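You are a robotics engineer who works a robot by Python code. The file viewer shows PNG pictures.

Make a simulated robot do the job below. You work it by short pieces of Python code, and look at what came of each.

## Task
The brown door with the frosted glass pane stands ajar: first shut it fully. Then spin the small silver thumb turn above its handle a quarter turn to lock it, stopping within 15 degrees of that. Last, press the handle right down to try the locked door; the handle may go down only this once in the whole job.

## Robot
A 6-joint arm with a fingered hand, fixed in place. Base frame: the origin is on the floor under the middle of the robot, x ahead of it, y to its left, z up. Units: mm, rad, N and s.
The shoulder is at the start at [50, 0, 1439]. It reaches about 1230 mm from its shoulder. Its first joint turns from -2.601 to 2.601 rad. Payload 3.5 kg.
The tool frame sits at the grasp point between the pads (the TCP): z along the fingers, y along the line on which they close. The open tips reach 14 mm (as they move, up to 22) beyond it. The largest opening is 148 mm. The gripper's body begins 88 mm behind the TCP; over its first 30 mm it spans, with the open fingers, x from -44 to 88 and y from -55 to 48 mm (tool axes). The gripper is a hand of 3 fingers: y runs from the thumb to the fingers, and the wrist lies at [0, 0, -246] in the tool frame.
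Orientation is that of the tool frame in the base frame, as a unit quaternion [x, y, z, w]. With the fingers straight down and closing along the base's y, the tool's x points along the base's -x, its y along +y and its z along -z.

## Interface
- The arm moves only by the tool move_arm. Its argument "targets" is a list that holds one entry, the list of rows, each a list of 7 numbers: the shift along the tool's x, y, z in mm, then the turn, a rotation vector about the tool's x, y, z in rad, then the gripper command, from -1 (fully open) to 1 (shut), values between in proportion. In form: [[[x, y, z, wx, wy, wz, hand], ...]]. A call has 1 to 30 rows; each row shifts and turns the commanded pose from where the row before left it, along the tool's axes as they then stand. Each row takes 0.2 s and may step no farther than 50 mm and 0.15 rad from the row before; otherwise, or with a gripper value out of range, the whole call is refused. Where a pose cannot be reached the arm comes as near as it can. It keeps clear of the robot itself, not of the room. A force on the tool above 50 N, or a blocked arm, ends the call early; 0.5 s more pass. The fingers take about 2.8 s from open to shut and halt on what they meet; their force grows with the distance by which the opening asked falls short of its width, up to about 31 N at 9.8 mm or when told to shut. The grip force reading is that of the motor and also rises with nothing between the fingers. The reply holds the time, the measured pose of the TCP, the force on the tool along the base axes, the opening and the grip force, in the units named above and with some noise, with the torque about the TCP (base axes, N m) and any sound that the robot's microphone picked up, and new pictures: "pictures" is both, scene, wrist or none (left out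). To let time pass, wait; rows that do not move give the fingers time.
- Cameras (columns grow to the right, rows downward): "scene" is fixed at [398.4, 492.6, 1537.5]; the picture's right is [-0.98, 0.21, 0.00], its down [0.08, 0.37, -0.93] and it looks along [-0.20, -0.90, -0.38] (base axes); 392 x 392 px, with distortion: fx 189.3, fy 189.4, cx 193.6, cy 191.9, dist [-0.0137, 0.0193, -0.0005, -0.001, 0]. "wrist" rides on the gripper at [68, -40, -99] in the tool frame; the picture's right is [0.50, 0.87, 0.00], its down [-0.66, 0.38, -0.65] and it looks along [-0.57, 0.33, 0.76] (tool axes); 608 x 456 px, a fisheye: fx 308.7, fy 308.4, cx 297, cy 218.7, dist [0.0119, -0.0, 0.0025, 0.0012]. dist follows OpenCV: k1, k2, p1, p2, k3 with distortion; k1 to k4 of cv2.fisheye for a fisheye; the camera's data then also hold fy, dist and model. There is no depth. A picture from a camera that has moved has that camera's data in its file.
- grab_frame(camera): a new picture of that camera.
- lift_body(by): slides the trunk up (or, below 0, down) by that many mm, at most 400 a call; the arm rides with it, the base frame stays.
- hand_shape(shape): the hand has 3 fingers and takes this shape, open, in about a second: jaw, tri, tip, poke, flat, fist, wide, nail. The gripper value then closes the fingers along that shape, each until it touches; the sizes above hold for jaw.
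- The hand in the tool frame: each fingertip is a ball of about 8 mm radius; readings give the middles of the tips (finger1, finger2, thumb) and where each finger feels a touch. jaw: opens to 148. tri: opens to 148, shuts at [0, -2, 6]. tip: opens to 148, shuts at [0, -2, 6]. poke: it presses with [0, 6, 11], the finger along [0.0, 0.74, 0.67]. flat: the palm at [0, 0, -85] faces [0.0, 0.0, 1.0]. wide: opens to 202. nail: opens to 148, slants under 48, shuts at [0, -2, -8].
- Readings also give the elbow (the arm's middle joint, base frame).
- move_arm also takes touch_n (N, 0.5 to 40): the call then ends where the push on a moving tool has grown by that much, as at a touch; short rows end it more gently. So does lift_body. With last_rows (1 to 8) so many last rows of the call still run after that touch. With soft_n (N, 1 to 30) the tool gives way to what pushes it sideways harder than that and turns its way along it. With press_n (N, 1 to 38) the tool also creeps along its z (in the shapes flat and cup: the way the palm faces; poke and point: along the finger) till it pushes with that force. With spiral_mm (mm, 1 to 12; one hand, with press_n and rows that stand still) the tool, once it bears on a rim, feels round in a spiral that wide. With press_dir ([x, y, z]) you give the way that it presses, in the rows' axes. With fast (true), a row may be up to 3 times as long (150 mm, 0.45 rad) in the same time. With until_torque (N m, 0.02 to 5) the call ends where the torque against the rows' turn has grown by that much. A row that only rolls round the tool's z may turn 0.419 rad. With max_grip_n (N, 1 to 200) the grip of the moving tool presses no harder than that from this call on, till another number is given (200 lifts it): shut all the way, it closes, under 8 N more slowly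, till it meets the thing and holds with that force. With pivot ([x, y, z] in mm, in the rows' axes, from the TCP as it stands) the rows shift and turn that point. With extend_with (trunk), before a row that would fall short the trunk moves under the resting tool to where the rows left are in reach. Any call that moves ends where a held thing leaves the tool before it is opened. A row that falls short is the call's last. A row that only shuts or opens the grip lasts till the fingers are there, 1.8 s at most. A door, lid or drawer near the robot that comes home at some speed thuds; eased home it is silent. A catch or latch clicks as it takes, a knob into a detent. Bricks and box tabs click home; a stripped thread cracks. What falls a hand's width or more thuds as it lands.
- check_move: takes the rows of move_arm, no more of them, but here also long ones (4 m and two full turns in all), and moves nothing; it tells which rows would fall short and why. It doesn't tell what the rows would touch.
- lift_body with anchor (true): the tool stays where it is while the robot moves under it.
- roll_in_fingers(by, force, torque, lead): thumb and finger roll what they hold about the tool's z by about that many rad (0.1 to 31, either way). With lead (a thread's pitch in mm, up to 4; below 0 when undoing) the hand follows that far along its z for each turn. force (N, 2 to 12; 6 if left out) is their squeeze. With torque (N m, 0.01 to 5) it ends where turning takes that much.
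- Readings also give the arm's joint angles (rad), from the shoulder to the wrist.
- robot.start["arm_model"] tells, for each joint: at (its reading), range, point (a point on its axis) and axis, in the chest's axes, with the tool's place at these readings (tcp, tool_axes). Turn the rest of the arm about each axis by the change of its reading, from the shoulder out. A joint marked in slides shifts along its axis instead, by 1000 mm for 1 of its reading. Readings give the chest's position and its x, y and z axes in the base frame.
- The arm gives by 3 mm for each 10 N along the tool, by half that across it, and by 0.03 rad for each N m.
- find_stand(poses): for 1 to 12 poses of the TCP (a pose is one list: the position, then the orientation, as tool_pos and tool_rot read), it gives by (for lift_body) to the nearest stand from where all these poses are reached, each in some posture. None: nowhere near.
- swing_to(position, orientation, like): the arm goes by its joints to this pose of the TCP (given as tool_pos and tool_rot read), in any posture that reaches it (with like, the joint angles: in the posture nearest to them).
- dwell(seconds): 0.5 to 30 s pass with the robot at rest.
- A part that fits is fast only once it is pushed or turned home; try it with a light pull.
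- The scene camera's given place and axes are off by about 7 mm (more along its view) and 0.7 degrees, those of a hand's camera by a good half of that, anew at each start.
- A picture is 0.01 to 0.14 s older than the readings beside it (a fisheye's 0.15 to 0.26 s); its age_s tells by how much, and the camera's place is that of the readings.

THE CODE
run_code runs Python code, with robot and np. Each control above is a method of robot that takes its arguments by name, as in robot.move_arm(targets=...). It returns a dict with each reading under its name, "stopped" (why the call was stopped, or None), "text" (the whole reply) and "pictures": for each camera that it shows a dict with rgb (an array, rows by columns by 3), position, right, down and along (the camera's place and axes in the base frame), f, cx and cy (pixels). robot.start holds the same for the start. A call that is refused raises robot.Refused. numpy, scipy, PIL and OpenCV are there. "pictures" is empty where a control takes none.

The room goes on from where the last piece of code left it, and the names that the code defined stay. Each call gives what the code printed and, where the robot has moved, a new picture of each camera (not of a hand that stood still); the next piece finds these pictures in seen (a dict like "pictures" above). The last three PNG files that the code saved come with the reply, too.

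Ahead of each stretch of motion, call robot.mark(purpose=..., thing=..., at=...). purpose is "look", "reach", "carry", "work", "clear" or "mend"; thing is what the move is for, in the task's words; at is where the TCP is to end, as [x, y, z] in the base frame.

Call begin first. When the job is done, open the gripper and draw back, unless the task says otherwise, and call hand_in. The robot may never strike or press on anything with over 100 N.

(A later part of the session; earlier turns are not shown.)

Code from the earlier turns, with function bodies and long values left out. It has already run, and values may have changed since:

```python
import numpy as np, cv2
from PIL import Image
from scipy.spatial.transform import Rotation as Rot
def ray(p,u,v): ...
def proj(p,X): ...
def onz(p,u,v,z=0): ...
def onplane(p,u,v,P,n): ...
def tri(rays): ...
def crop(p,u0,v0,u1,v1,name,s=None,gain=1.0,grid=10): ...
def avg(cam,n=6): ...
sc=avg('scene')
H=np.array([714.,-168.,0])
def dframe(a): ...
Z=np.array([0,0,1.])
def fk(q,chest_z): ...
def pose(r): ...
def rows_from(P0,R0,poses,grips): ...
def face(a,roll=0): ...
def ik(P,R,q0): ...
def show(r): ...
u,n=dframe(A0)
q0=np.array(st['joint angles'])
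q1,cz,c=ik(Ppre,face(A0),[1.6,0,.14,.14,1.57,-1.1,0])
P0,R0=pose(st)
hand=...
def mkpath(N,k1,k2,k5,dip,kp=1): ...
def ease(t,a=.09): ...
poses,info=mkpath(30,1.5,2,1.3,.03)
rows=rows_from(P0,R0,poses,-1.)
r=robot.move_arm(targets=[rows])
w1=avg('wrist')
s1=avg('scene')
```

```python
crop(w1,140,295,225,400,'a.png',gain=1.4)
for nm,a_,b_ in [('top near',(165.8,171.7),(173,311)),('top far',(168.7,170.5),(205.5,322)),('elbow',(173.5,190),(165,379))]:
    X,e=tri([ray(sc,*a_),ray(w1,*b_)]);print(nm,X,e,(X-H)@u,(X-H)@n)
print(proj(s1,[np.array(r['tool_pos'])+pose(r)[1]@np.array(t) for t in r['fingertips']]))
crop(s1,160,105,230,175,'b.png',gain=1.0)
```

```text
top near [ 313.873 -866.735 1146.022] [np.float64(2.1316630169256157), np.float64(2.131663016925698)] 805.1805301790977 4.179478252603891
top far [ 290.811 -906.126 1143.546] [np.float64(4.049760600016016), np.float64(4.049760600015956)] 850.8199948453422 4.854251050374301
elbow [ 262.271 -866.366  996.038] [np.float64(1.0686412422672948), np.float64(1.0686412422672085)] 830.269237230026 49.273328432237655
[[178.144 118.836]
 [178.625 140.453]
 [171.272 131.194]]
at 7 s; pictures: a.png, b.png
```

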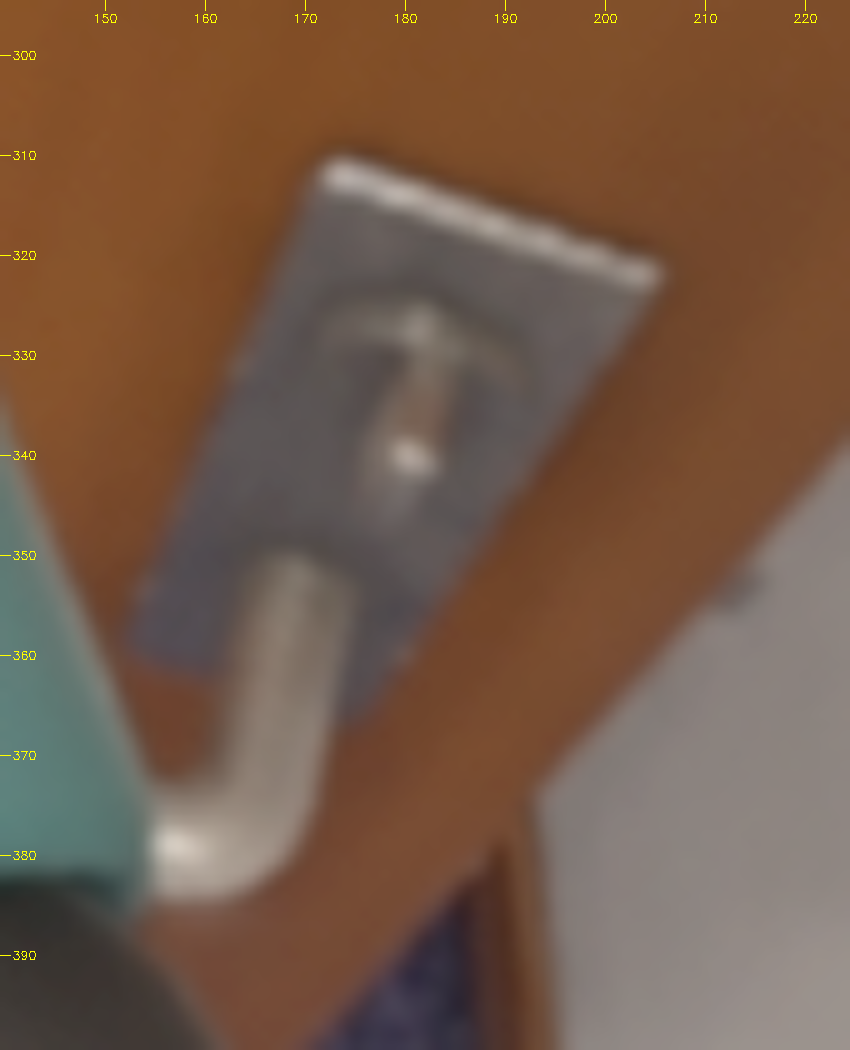

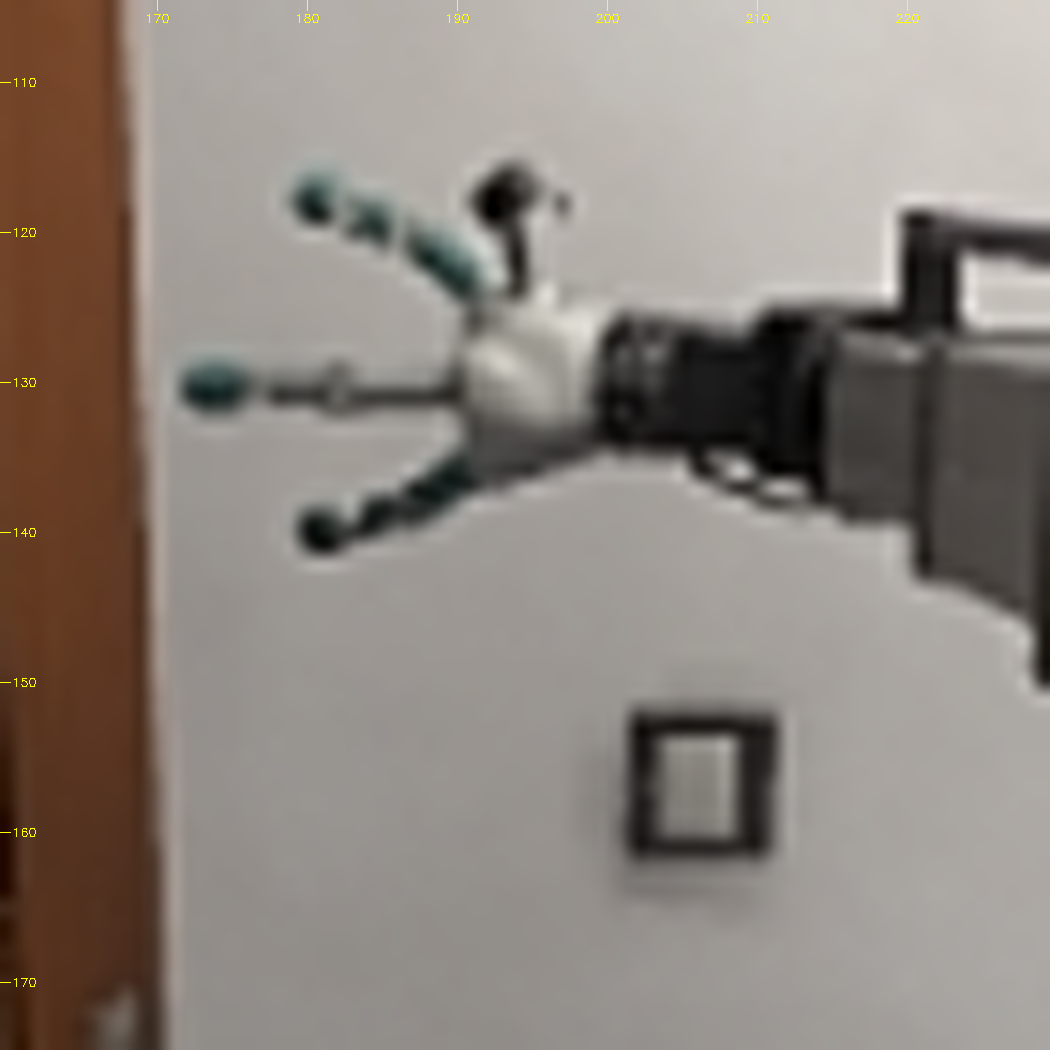

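```python
r=robot.lift_body(by=-252);show(r)
w2=avg('wrist');s2=avg('scene')
Image.fromarray(cv2.resize(w2['rgb'],None,fx=2,fy=2,interpolation=cv2.INTER_CUBIC)).save('c.png')
```

```text
t: 9.9
tool_pos: [223.6, -831.5, 1187.2]
tool_rot: [0.684, -0.181, 0.684, 0.178]
wrist_force: [0.4, -0.3, 0.6]
wrist_torque: [-0.03, 0.0, 0.0]
finger_gap: 147.7
grasp_force: 0.1
shape: jaw
fingertips: [[70.8, 40.7, 5.4], [-71.5, 40.5, 6.0], [-0.1, -81.5, 6.2]]
joint angles: [1.627, 0.0, 0.136, 0.136, 1.571, -1.112, 0.002]
chest position: [-0.2, -0.6, 1186.7]
at 10 s; pictures: scene, wrist, c.png
```

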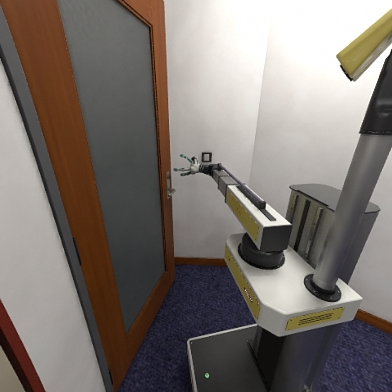

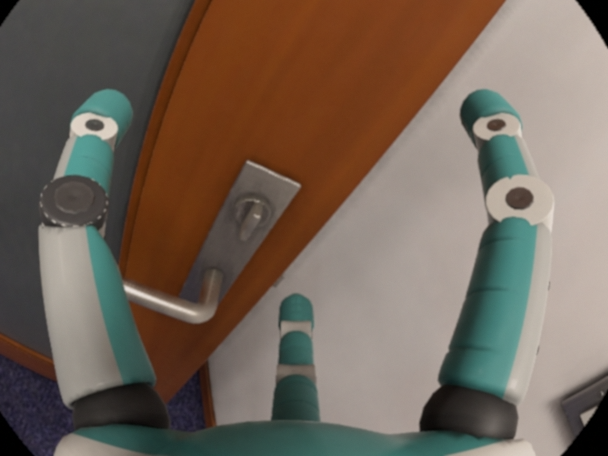

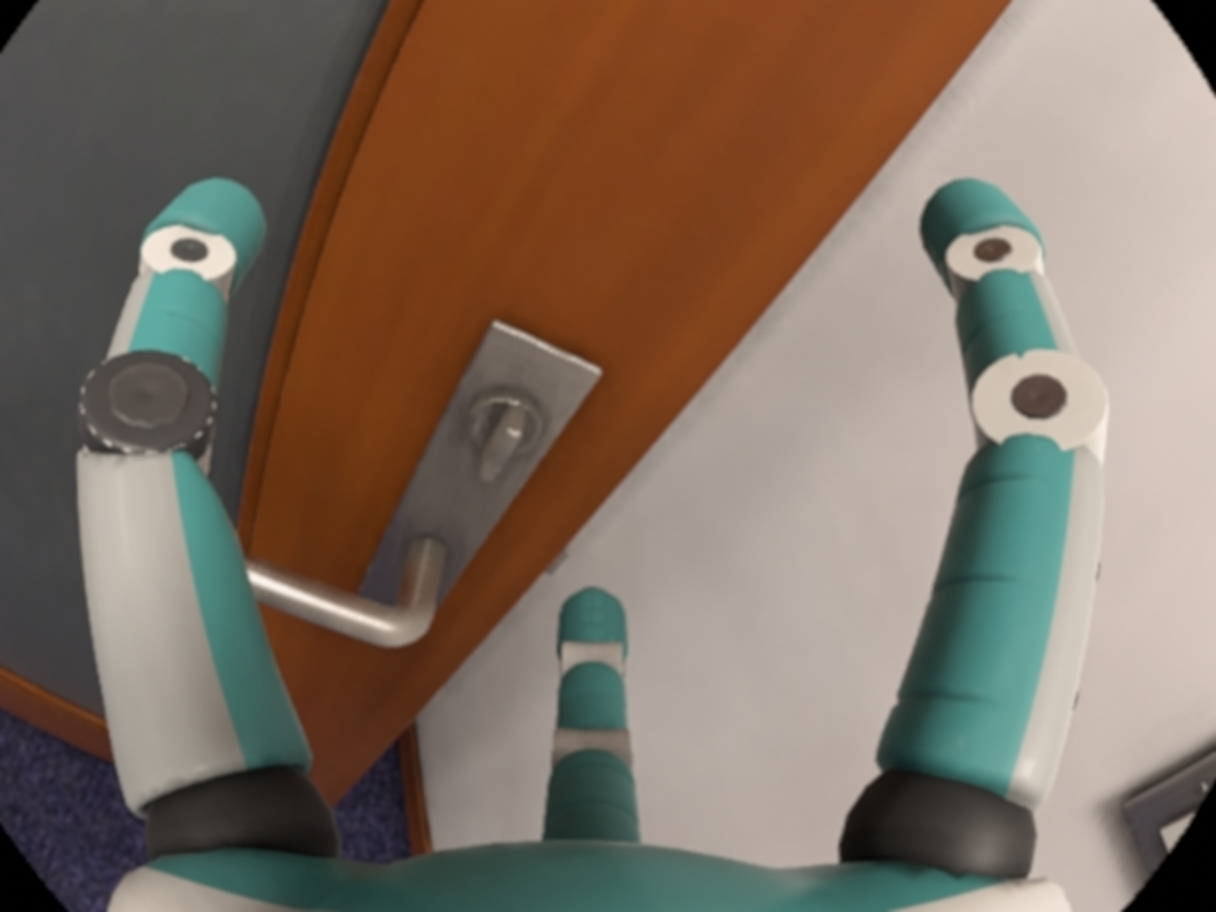

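```python
crop(w2,215,150,315,260,'a.png',gain=1.3)
crop(w2,110,245,300,340,'b.png',gain=1.3)
for nm,a_,b_ in [('top near',(172,311.5),(247,161)),('top far',(205.7,322.3),(300.3,185.8)),('wing top front',(180.5,340),(257,215)),('latch',(213.5,353.5),(278,282))]:
    X,e=tri([ray(w1,*a_),ray(w2,*b_)]);print(nm,X,e,(X-H)@u,(X-H)@n)
```

```text
top near [ 320.645 -870.456 1133.74 ] [np.float64(0.7014726187121875), np.float64(0.7014726187122613)] 805.0837683055266 -3.5475682374461015
top far [ 298.217 -912.679 1133.036] [np.float64(0.4929211433304823), np.float64(0.49292114333046316)] 852.8773351981515 -4.818231598950041
wing top front [ 287.518 -878.253 1109.026] [np.float64(0.7379265308669598), np.float64(0.7379265308668879)] 828.1826039856578 21.445719981777142
latch [ 290.042 -969.58   987.84 ] [np.float64(1.2613091550945084), np.float64(1.2613091550943922)] 906.4267067715518 -25.72293717578962
at 10 s; pictures: a.png, b.png
```

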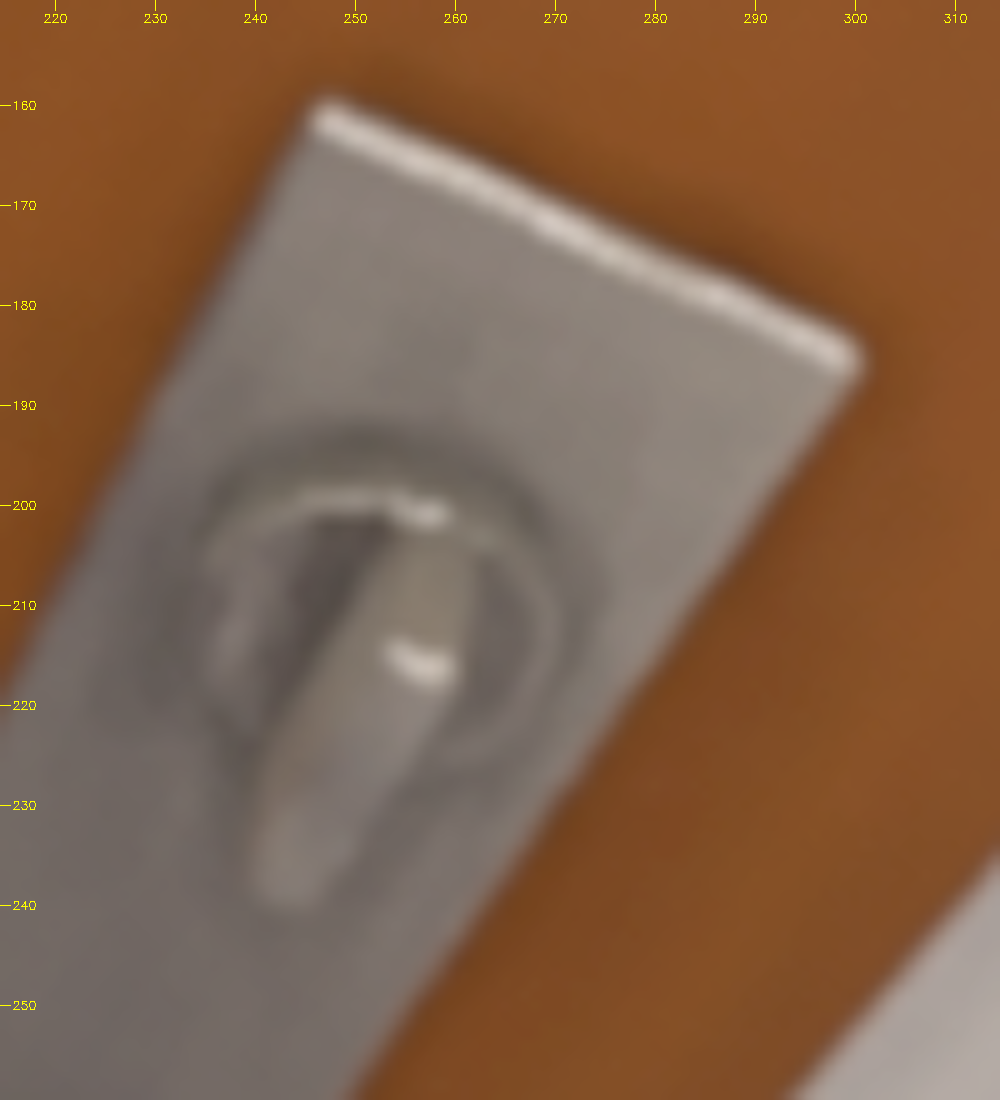

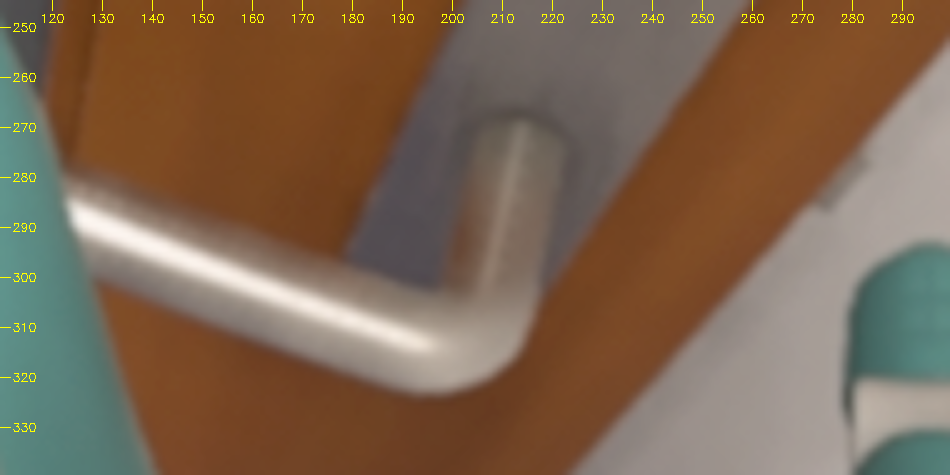

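```python
def dpose(a,s,off,z,roll=0):
    u,n=dframe(a);return H+s*u+off*n+Z*z,face(a,roll)
P0,R0=pose(r)
poses=[];gr=[]
# approach while the fingers shut
for i in range(1,15):
    t=i/14;poses.append(dpose(29.5-0.5*t,819,100-(100-26)*t,1187));gr.append(float(min(0.95,-1+2.3*t)))
# touch and push
angs=[29.0-x for x in np.cumsum([.35,.35,.35,.45,.6,.75,.9,1,1,1,1,1,1,.9,.8,.55])]
for a in angs:
    poses.append(dpose(a,819,26,1187));gr.append(0.95)
print(angs[-1], poses[-1][0])
rows=rows_from(P0,R0,poses,gr)
print(robot.check_move(targets=[rows])['text'])
robot.mark(purpose='reach',thing='brown door',at=[float(x) for x in poses[13][0]])
r=robot.move_arm(targets=[rows[:14]]);show(r)
cmd=poses[13]
```

```text
17.0 [ 449.684 -943.612 1187.   ]
every row is in reach
fingertips at the last pose, as now bent (base frame): [[444.0, -984.0, 1258.0], [444.0, -984.0, 1116.0], [480.0, -866.0, 1187.0]]
t: 13.2
tool_pos: [295.4, -872.2, 1187.5]
tool_rot: [0.686, -0.174, 0.683, 0.179]
wrist_force: [0.1, 0.1, 0.0]
wrist_torque: [-0.01, 0.0, 0.01]
finger_gap: 5.5
grasp_force: 0.0
shape: jaw
fingertips: [[9.3, 4.6, 6.5], [-9.0, 5.3, 6.1], [0.0, -12.6, 6.3]]
joint angles: [1.531, 0.0, 0.157, 0.157, 1.569, -1.025, -0.005]
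joints allow a turn about the tool's z of: [2.967, -2.967]
chest position: [-0.2, -0.6, 1186.7]
at 13 s; pictures: scene, wrist
```

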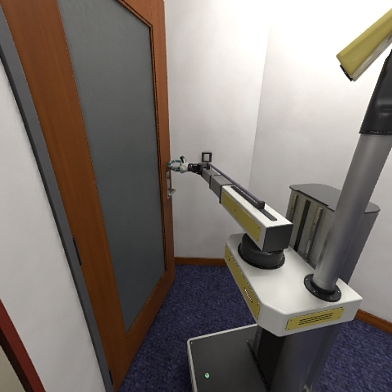

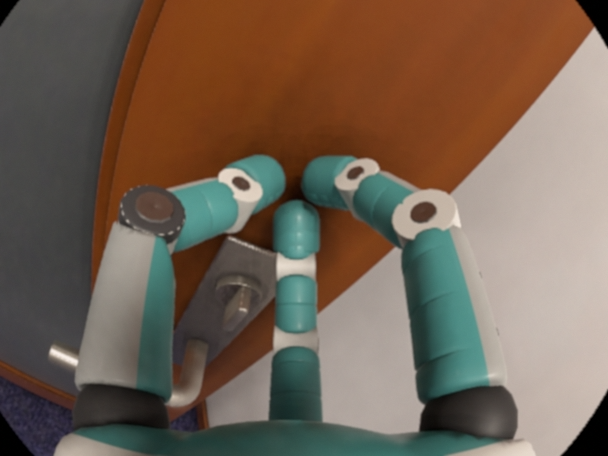

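```python
w3=avg('wrist')
robot.mark(purpose='work',thing='brown door',at=[float(x) for x in dpose(15,819,14,1187)[0]])
r=robot.move_arm(targets=[rows[14:]]);show(r)
cmd=poses[-1]
w4=avg('wrist')
Image.fromarray(cv2.resize(w4['rgb'],None,fx=2,fy=2,interpolation=cv2.INTER_CUBIC)).save('c.png')
```

```text
t: 17.0
tool_pos: [450.3, -944.1, 1186.4]
tool_rot: [0.701, -0.102, 0.698, 0.107]
wrist_force: [0.1, -0.4, 0.0]
wrist_torque: [0.01, 0.03, -0.01]
finger_gap: 4.0
grasp_force: 0.0
shape: jaw
fingertips: [[9.3, 4.6, 6.5], [-9.2, 3.9, 4.5], [0.1, -10.4, 5.4]]
joint angles: [1.384, 0.0, 0.223, 0.223, 1.567, -1.089, -0.005]
joints allow a turn about the tool's z of: [2.967, -2.967]
chest position: [-0.2, -0.6, 1186.7]
at 17 s; pictures: scene, wrist, c.png
```

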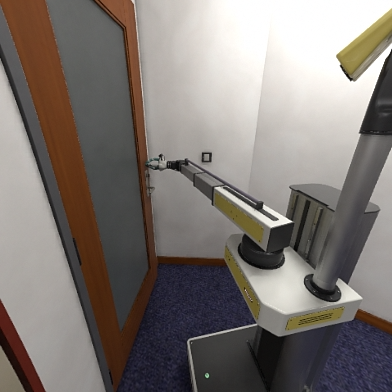

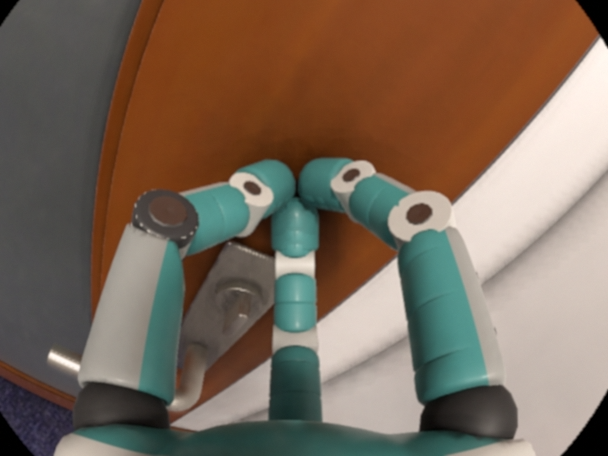

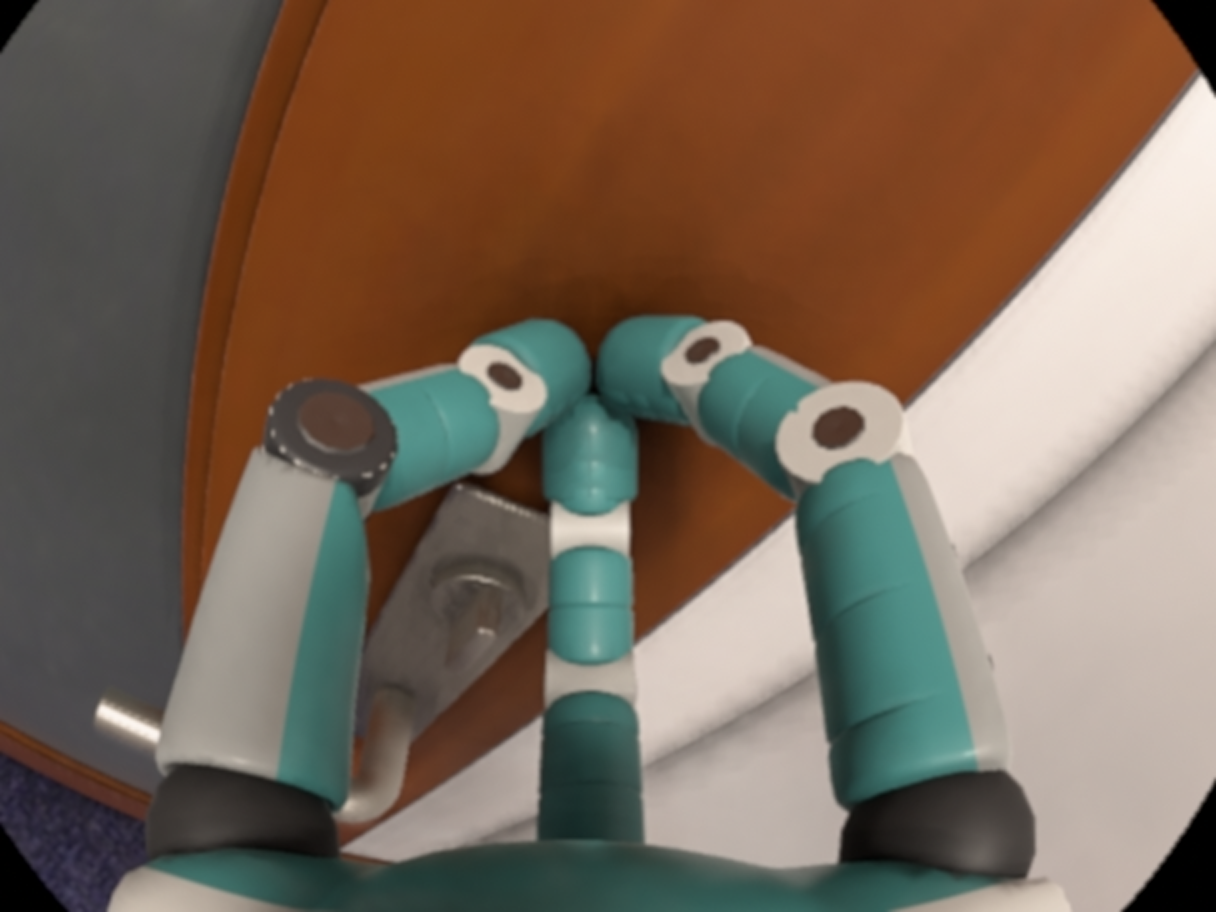

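```python
poses=[dpose(17.0-0.25*i,819,26,1187) for i in range(1,19)]
rows=rows_from(*cmd,poses,0.95)
r=robot.move_arm(targets=[rows],touch_n=20);show(r)
w5=avg('wrist')
Image.fromarray(cv2.resize(w5['rgb'],None,fx=2,fy=2,interpolation=cv2.INTER_CUBIC)).save('c.png')
```

```text
t: 21.1
tool_pos: [501.9, -960.1, 1187.4]
tool_rot: [0.704, -0.074, 0.702, 0.078]
wrist_force: [-18.1, 6.8, -3.3]
wrist_torque: [0.02, 0.07, 0.05]
finger_gap: 4.8
grasp_force: 0.2
shape: jaw
fingertips: [[7.1, 4.4, 4.8], [-8.3, 4.3, 5.6], [0.1, -10.4, 5.4]]
touch: [[3.7, 7.4, 14.2], [-3.9, 6.9, 14.3], [0.7, -10.7, 14.8]]
joint angles: [1.337, 0.0, 0.246, 0.246, 1.566, -1.126, -0.003]
joints allow a turn about the tool's z of: [2.967, -2.967]
chest position: [-2.4, 0.8, 1188.0]
heard: click
at 21 s; pictures: scene, wrist, c.png
```

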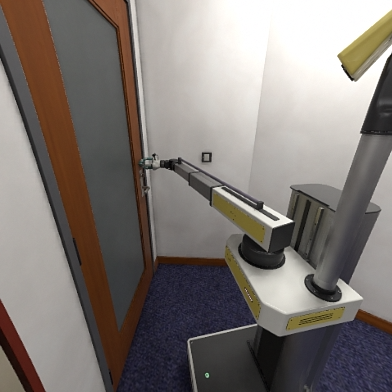

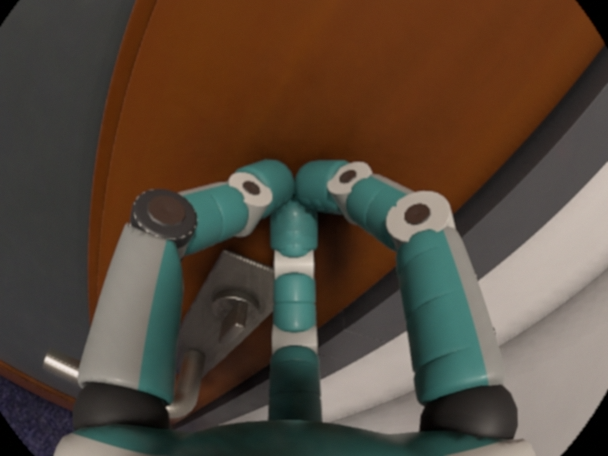

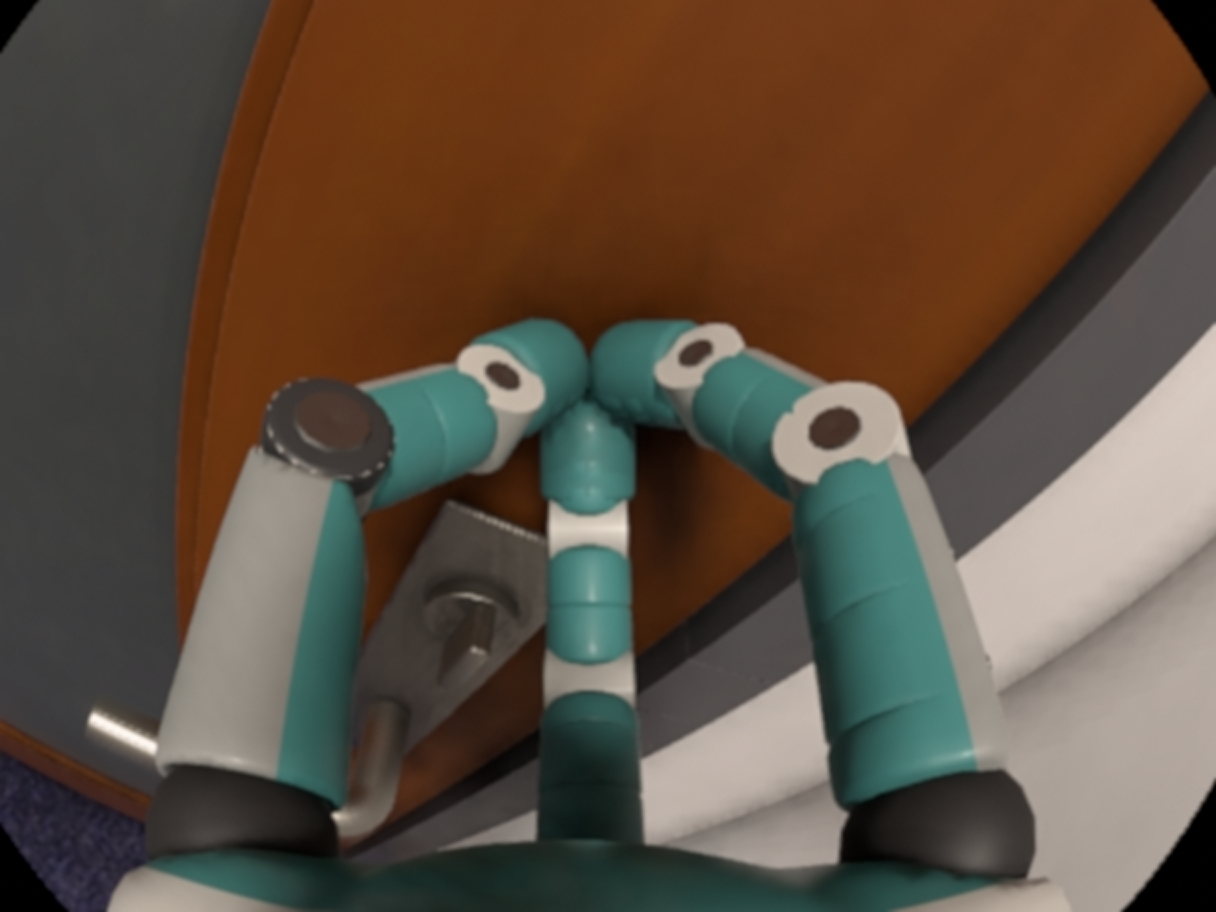

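```python
print(r['stopped']);r5=r
P,R=pose(r);C=P+R@np.array([0,0,14.4]);AC=np.degrees(np.arctan2(H[0]-C[0],H[1]-C[1]));print(C,AC)
crop(w3,170,220,290,350,'a.png',gain=1.5)
crop(w5,165,235,285,365,'b.png',gain=1.7)
crop(w3,40,320,220,420,'c.png',gain=1.5)
```

```text
None
[ 515.967 -963.178 1187.368] 13.98458039787155
at 21 s; pictures: a.png, b.png, c.png
```

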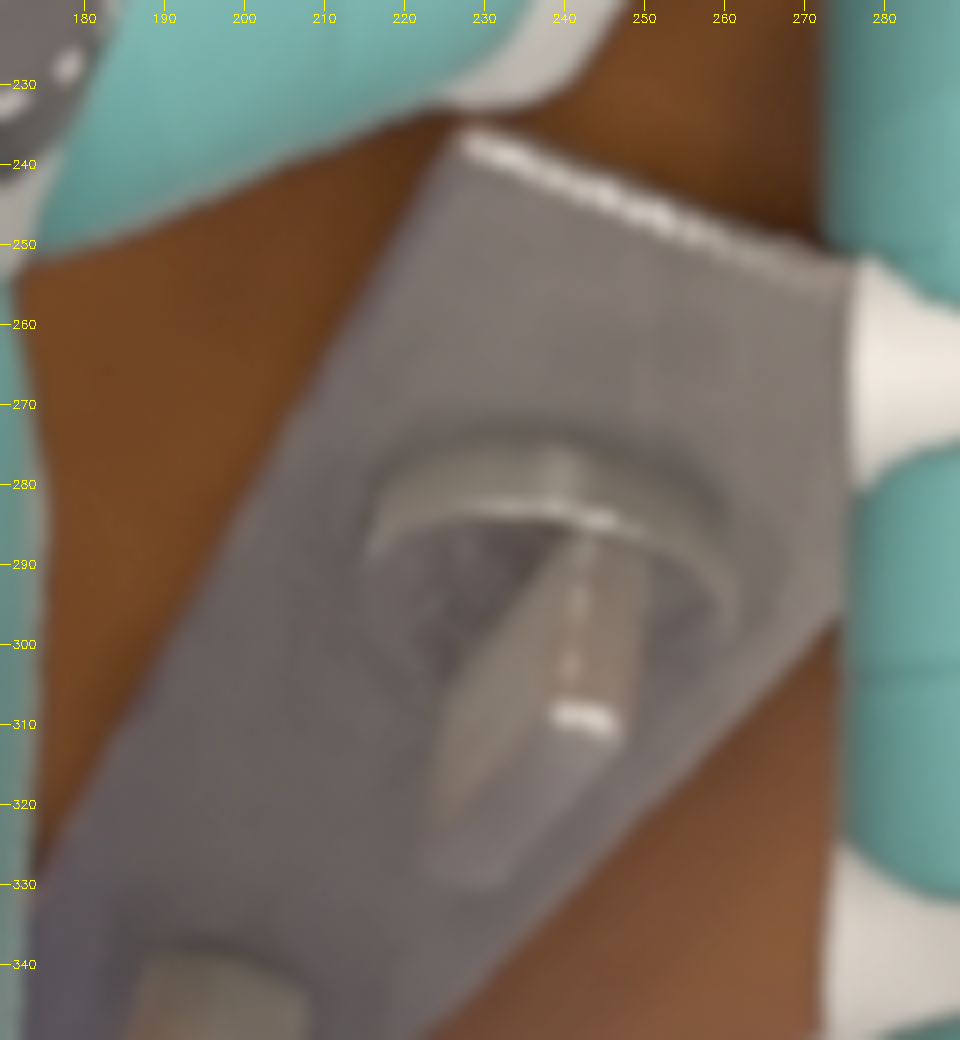

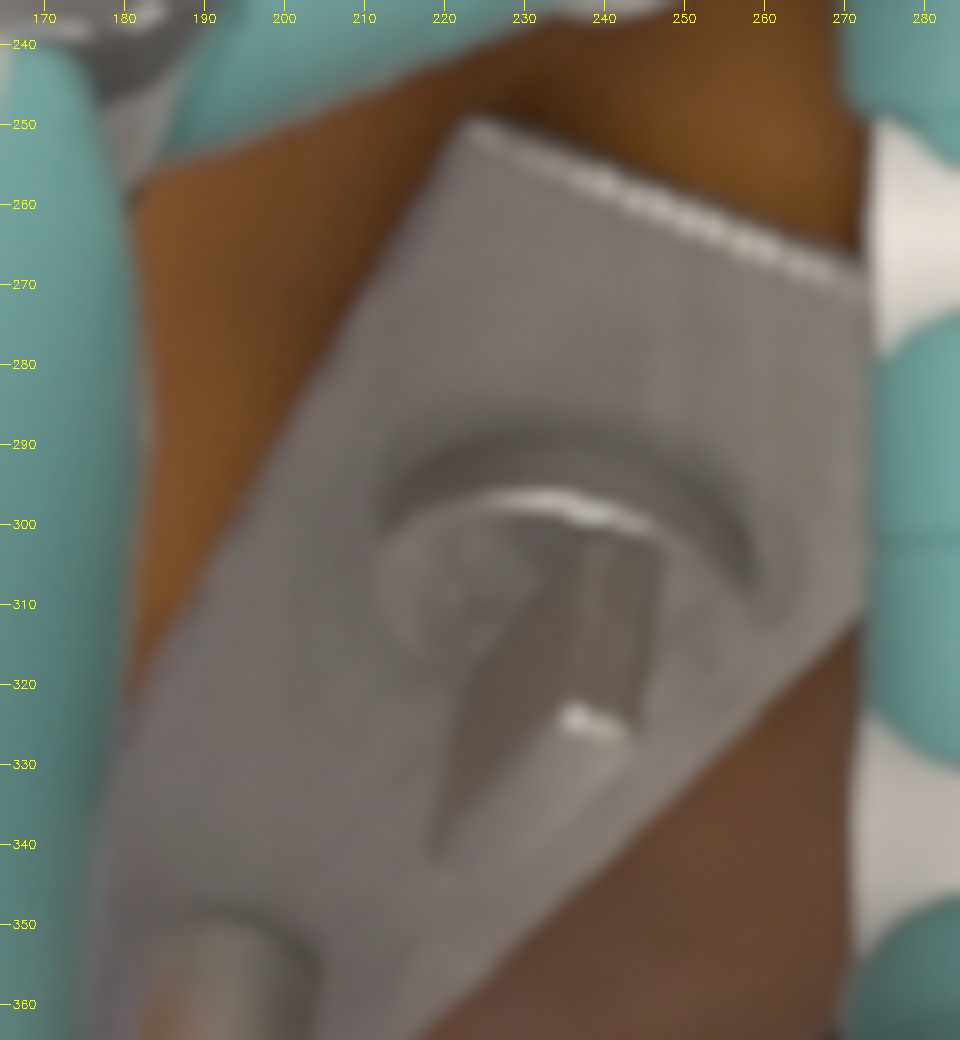

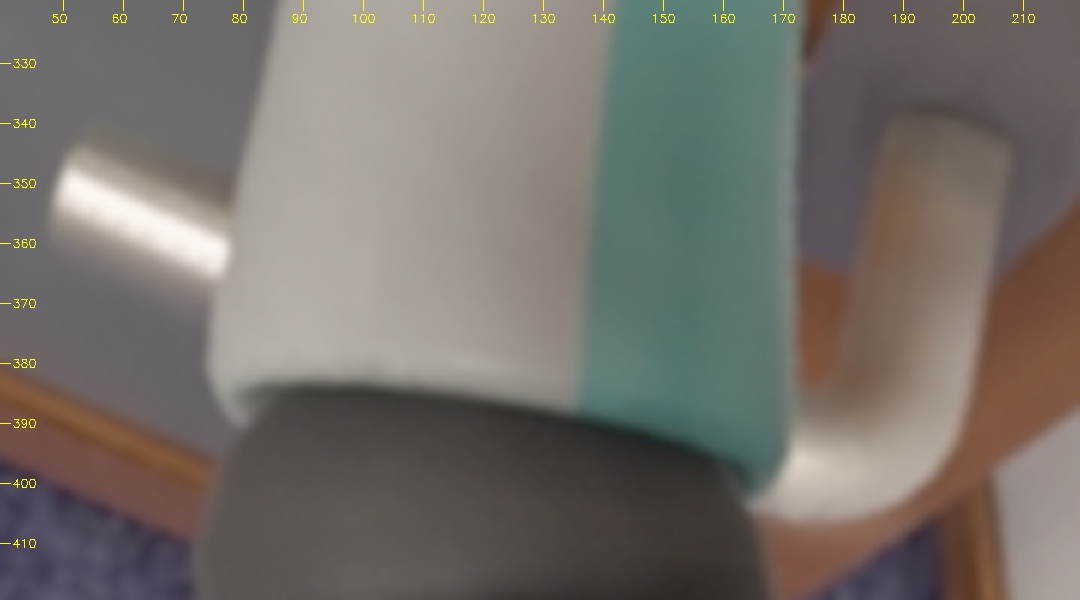

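```python
def dco(X,a):
    u,n=dframe(a);return np.array([(X-H)@u,(X-H)@n,X[2]])
F={'top near':[(w1,172,311.8),(w2,246.2,161.2),(w3,227,237.3)],
 'wing top front':[(w1,180.5,340.3),(w2,256.6,215.8),(w3,242.7,309.5)],
 'wing bot front':[(w2,243,239.5),(w3,226,329.5)],
 'rose top':[(w2,257,200.5),(w3,244,284.3)],
 'neck top':[(w1,169.5,350),(w2,215,268.5),(w3,198.5,338.5)]}
for k,v in F.items():
    X,e=tri([ray(*a) for a in v]);print(k,dco(X,29.0),np.round(e,2))
uc,nc=dframe(AC)
for k,uv,off in [('top near',(222.8,250.5),3),('wing top front',(238.5,325),28),('wing top front',(238.5,325),30),('rose top',(240.5,299),10),('wing bot front',(222,344),28)]:
    print(k,dco(onplane(w5,*uv,H+nc*off,nc),AC))
```

```text
top near [ 804.93     3.799 1133.207] [0.47 0.4  0.39]
wing top front [ 828.121   29.293 1108.49 ] [0.93 0.49 0.58]
wing bot front [ 828.6     30.974 1081.138] [0.52 0.52]
rose top [ 826.537   13.309 1110.06 ] [0.07 0.07]
neck top [ 826.725    5.065 1000.926] [0.96 0.63 0.36]
top near [ 804.346    3.    1132.122]
wing top front [ 828.836   28.    1105.132]
wing top front [ 827.756   30.    1108.578]
rose top [ 827.439   10.    1104.993]
wing bot front [ 829.466   28.    1074.166]
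at 21 s; pictures: none, as the robot has not moved
```

```python
cmd=poses[-1]
for dz in (30,50,70,93):
    pp=[dpose(AC,826,65,1187),dpose(AC,826,65,1187-dz/2),dpose(AC,826,65,1187-dz)]
    print(dz,robot.check_move(targets=[rows_from(*cmd,pp,0.4)])['text'])
```

```text
30 would fall short: row 2, 3 (row 2: the arm can't take that pose from this posture; short by 14.0 mm and 0.0 rad; no clear posture reaches the last pose from here; with extend_with the robot looks for a place from which the rows are in reach)
fingertips at the last pose, as now bent (base frame): [[456.0, -958.0, 1164.0], [456.0, -958.0, 1149.0], [461.0, -945.0, 1157.0]]
50 would fall short: row 2, 3 (row 2: the arm can't take that pose from this posture; short by 24.0 mm and 0.0 rad; the last pose is in reach with the trunk moved by -50.0 mm; with extend_with the robot looks for a place from which the rows are in reach)
fingertips at the last pose, as now bent (base frame): [[456.0, -958.0, 1144.0], [456.0, -958.0, 1129.0], [461.0, -945.0, 1137.0]]
70 would fall short: row 2, 3 (row 2: the arm can't take that pose from this posture; short by 34.0 mm and 0.0 rad; no clear posture reaches the last pose from here; with extend_with the robot looks for a place from which the rows are in reach)
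fingertips at the last pose, as now bent (base frame): [[456.0, -958.0, 1124.0], [456.0, -959.0, 1109.0], [461.0, -945.0, 1117.0]]
93 would fall short: row 2, 3 (row 2: the arm can't take that pose from this posture; short by 45.0 mm and 0.0 rad; no clear posture reaches the last pose from here; with extend_with the robot looks for a place from which the rows are in reach)
fingertips at the last pose, as now bent (base frame): [[456.0, -959.0, 1101.0], [456.0, -959.0, 1086.0], [461.0, -945.0, 1094.0]]
at 21 s; pictures: scene, wrist
```

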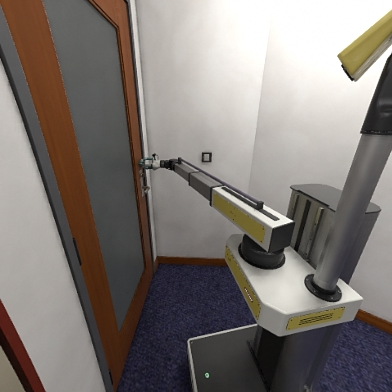

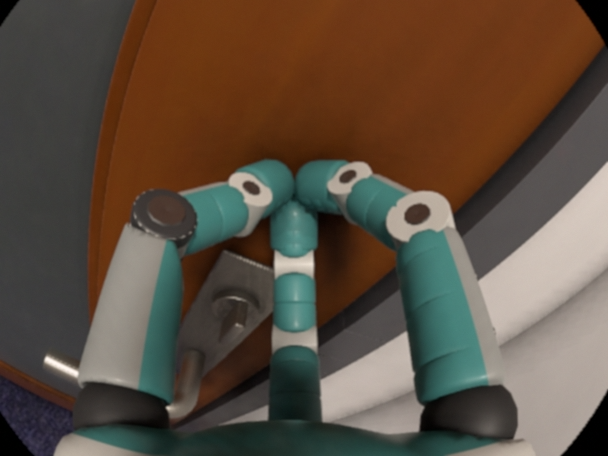

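```python
robot.mark(purpose='reach',thing='small silver thumb turn',at=[float(x) for x in dpose(AC,828,20,1094)[0]])
tgt=dpose(AC,829,62,1187)
def interp(A,B,ts):
    rv=Rot.from_matrix(A[1].T@B[1]).as_rotvec()
    return [(A[0]+(B[0]-A[0])*t,A[1]@Rot.from_rotvec(rv*t).as_matrix()) for t in ts]
poses=interp(cmd,tgt,[.12,.3,.52,.74,.9,1.0])
rows=rows_from(*cmd,poses,[.95,.95,.75,.6,.45,.35])
r=robot.move_arm(targets=[rows]);show(r);cmd=poses[-1]
w6=avg('wrist')
r=robot.lift_body(by=float(1094-r['tool_pos'][2]));show(r)
w7=avg('wrist');s7=avg('scene')
Image.fromarray(cv2.resize(w6['rgb'],None,fx=2,fy=2,interpolation=cv2.INTER_CUBIC)).save('b.png')
Image.fromarray(cv2.resize(w7['rgb'],None,fx=2,fy=2,interpolation=cv2.INTER_CUBIC)).save('c.png')
```

```text
t: 22.9
tool_pos: [455.0, -955.8, 1186.0]
tool_rot: [0.701, -0.083, 0.703, 0.087]
wrist_force: [0.1, 0.3, 0.1]
wrist_torque: [-0.04, 0.01, 0.0]
finger_gap: 42.0
grasp_force: 0.0
shape: jaw
fingertips: [[24.5, 14.8, 5.0], [-24.8, 15.6, 6.4], [-0.5, -30.3, 6.3]]
joint angles: [1.388, 0.0, 0.236, 0.236, 1.576, -1.145, -0.007]
joints allow a turn about the tool's z of: [2.967, -2.967]
chest position: [0.9, -0.6, 1186.5]
t: 24.5
tool_pos: [454.6, -957.6, 1094.6]
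tool_rot: [0.703, -0.084, 0.701, 0.088]
wrist_force: [-0.3, -0.2, 0.9]
wrist_torque: [-0.01, -0.02, 0.0]
finger_gap: 47.1
grasp_force: 0.1
shape: jaw
fingertips: [[27.7, 15.8, 5.8], [-27.7, 15.7, 6.6], [0.0, -31.6, 6.7]]
joint angles: [1.388, 0.0, 0.236, 0.236, 1.569, -1.145, -0.005]
chest position: [-1.3, 0.7, 1095.2]
at 24 s; pictures: scene, wrist, b.png, c.png
```

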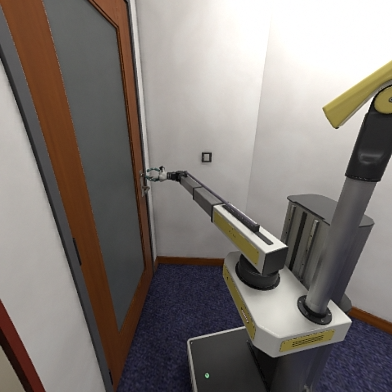

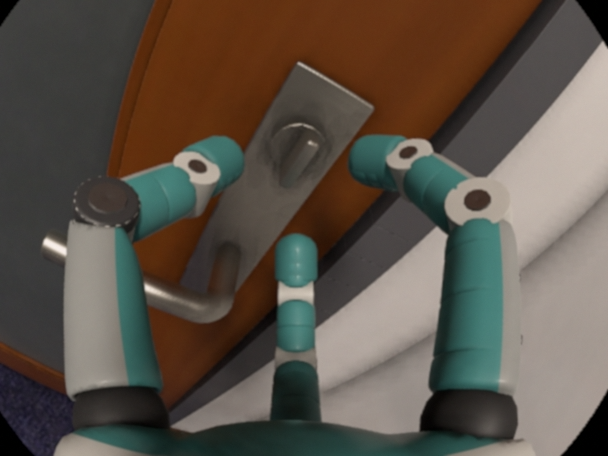

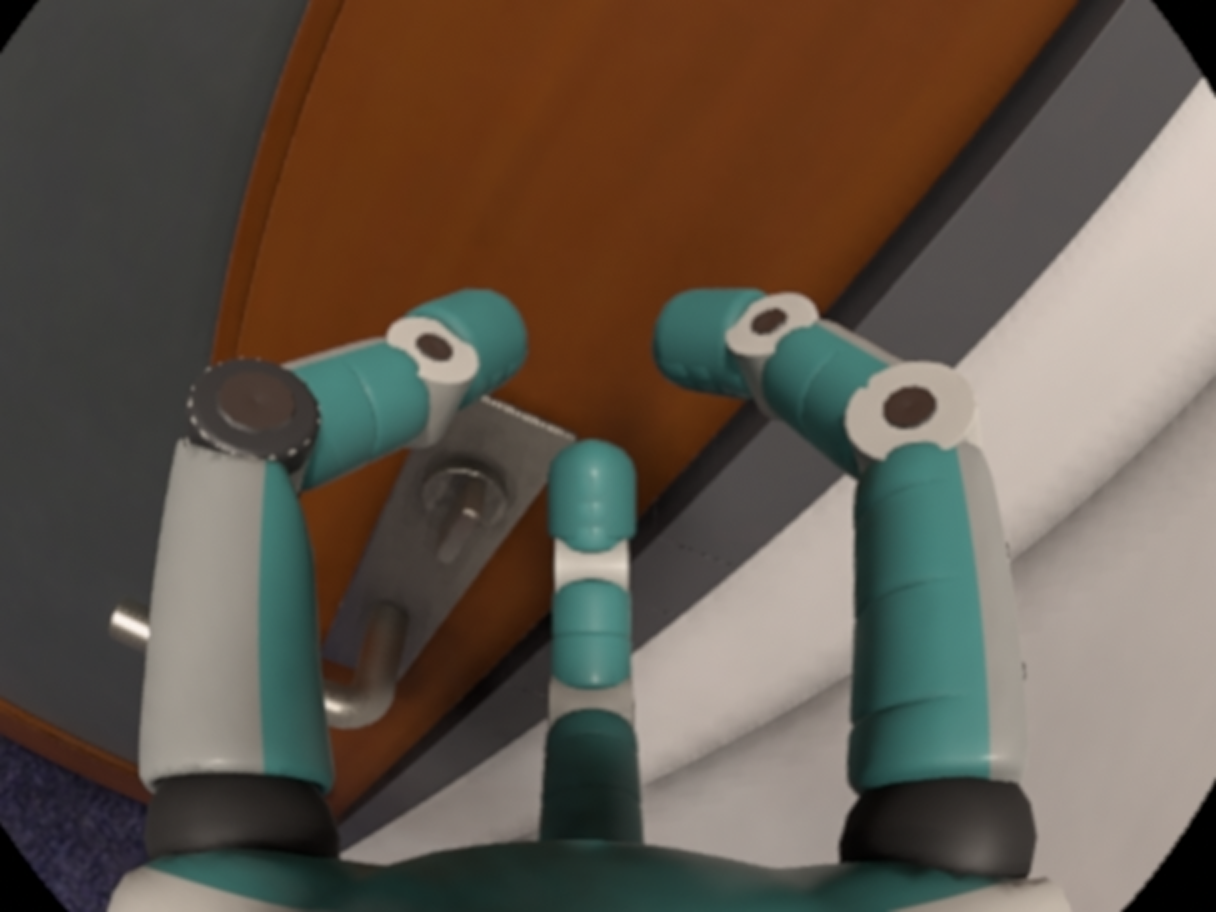

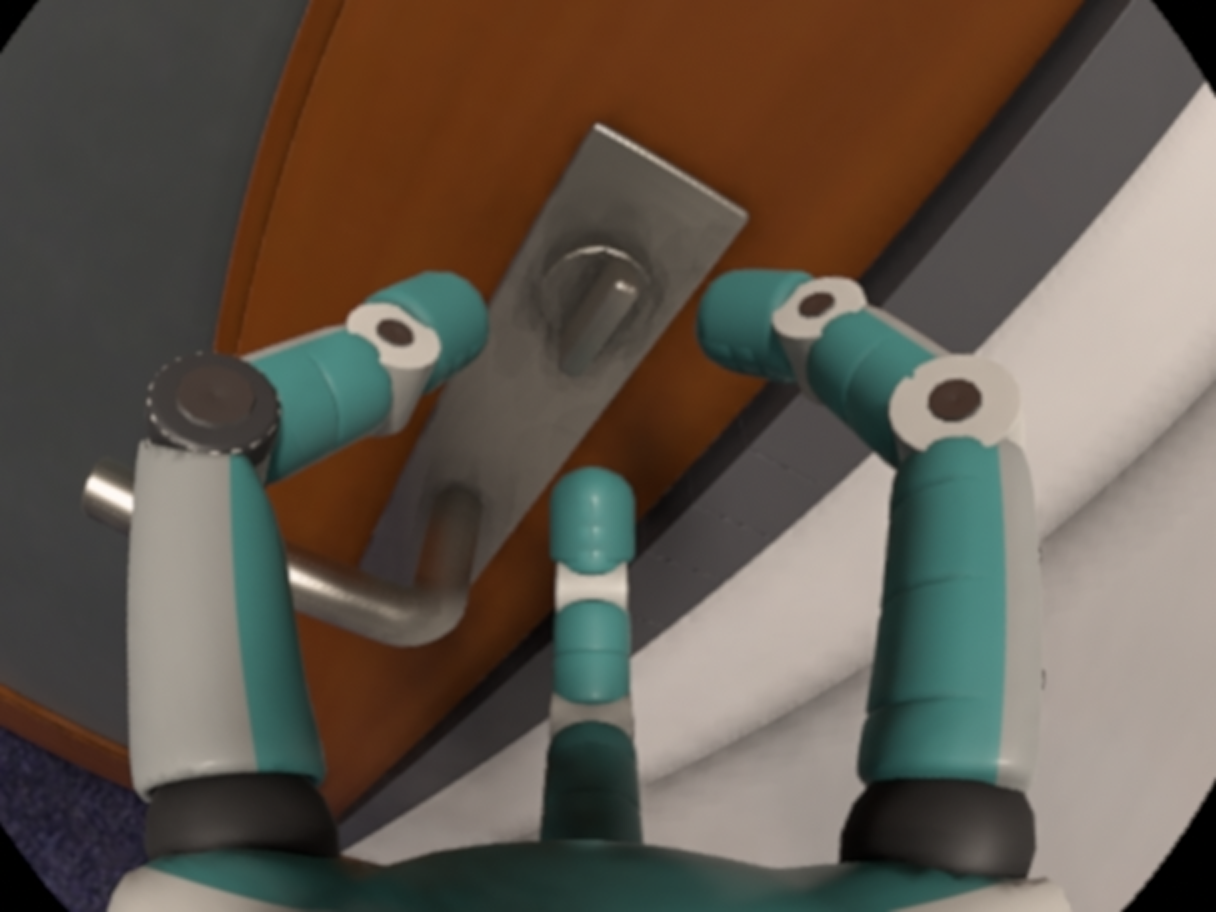

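```python
r7=r
def overlay(p,pts,box,name,gain=1.5,s=None,lines=[]):
    u0,v0,u1,v1=box
    if s is None: s=max(1,int(1100/max(u1-u0,v1-v0)))
    crop(p,u0,v0,u1,v1,name,s=s,gain=gain)
    im=np.array(Image.open(name))
    for X in pts:
        for (a,b) in proj(p,X):
            cv2.circle(im,(int((a-u0+.5)*s),int((b-v0+.5)*s)),2,(255,0,0),-1)
    for L in lines:
        q=((proj(p,L)-[u0,v0]+.5)*s).round().astype(np.int32);cv2.polylines(im,[q],False,(255,0,0),1)
    Image.fromarray(im).save(name)
def sph(p,C,rad):
    d=C-p['position'];D=np.linalg.norm(d);d/=D;a=np.cross(d,Z);a/=np.linalg.norm(a);b=np.cross(d,a)
    t=np.linspace(0,2*np.pi,40)[:,None];return C+rad*(np.cos(t)*a+np.sin(t)*b)
P,R=pose(r)
overlay(w7,[],(190,110,400,290),'a.png',lines=[sph(w7,P+R@np.array(t),8.5) for t in r['fingertips']])
crop(w7,255,50,385,200,'b.png',gain=1.5)
crop(w6,190,190,300,300,'c.png',gain=1.7)
```

```text
at 24 s; pictures: a.png, b.png, c.png
```

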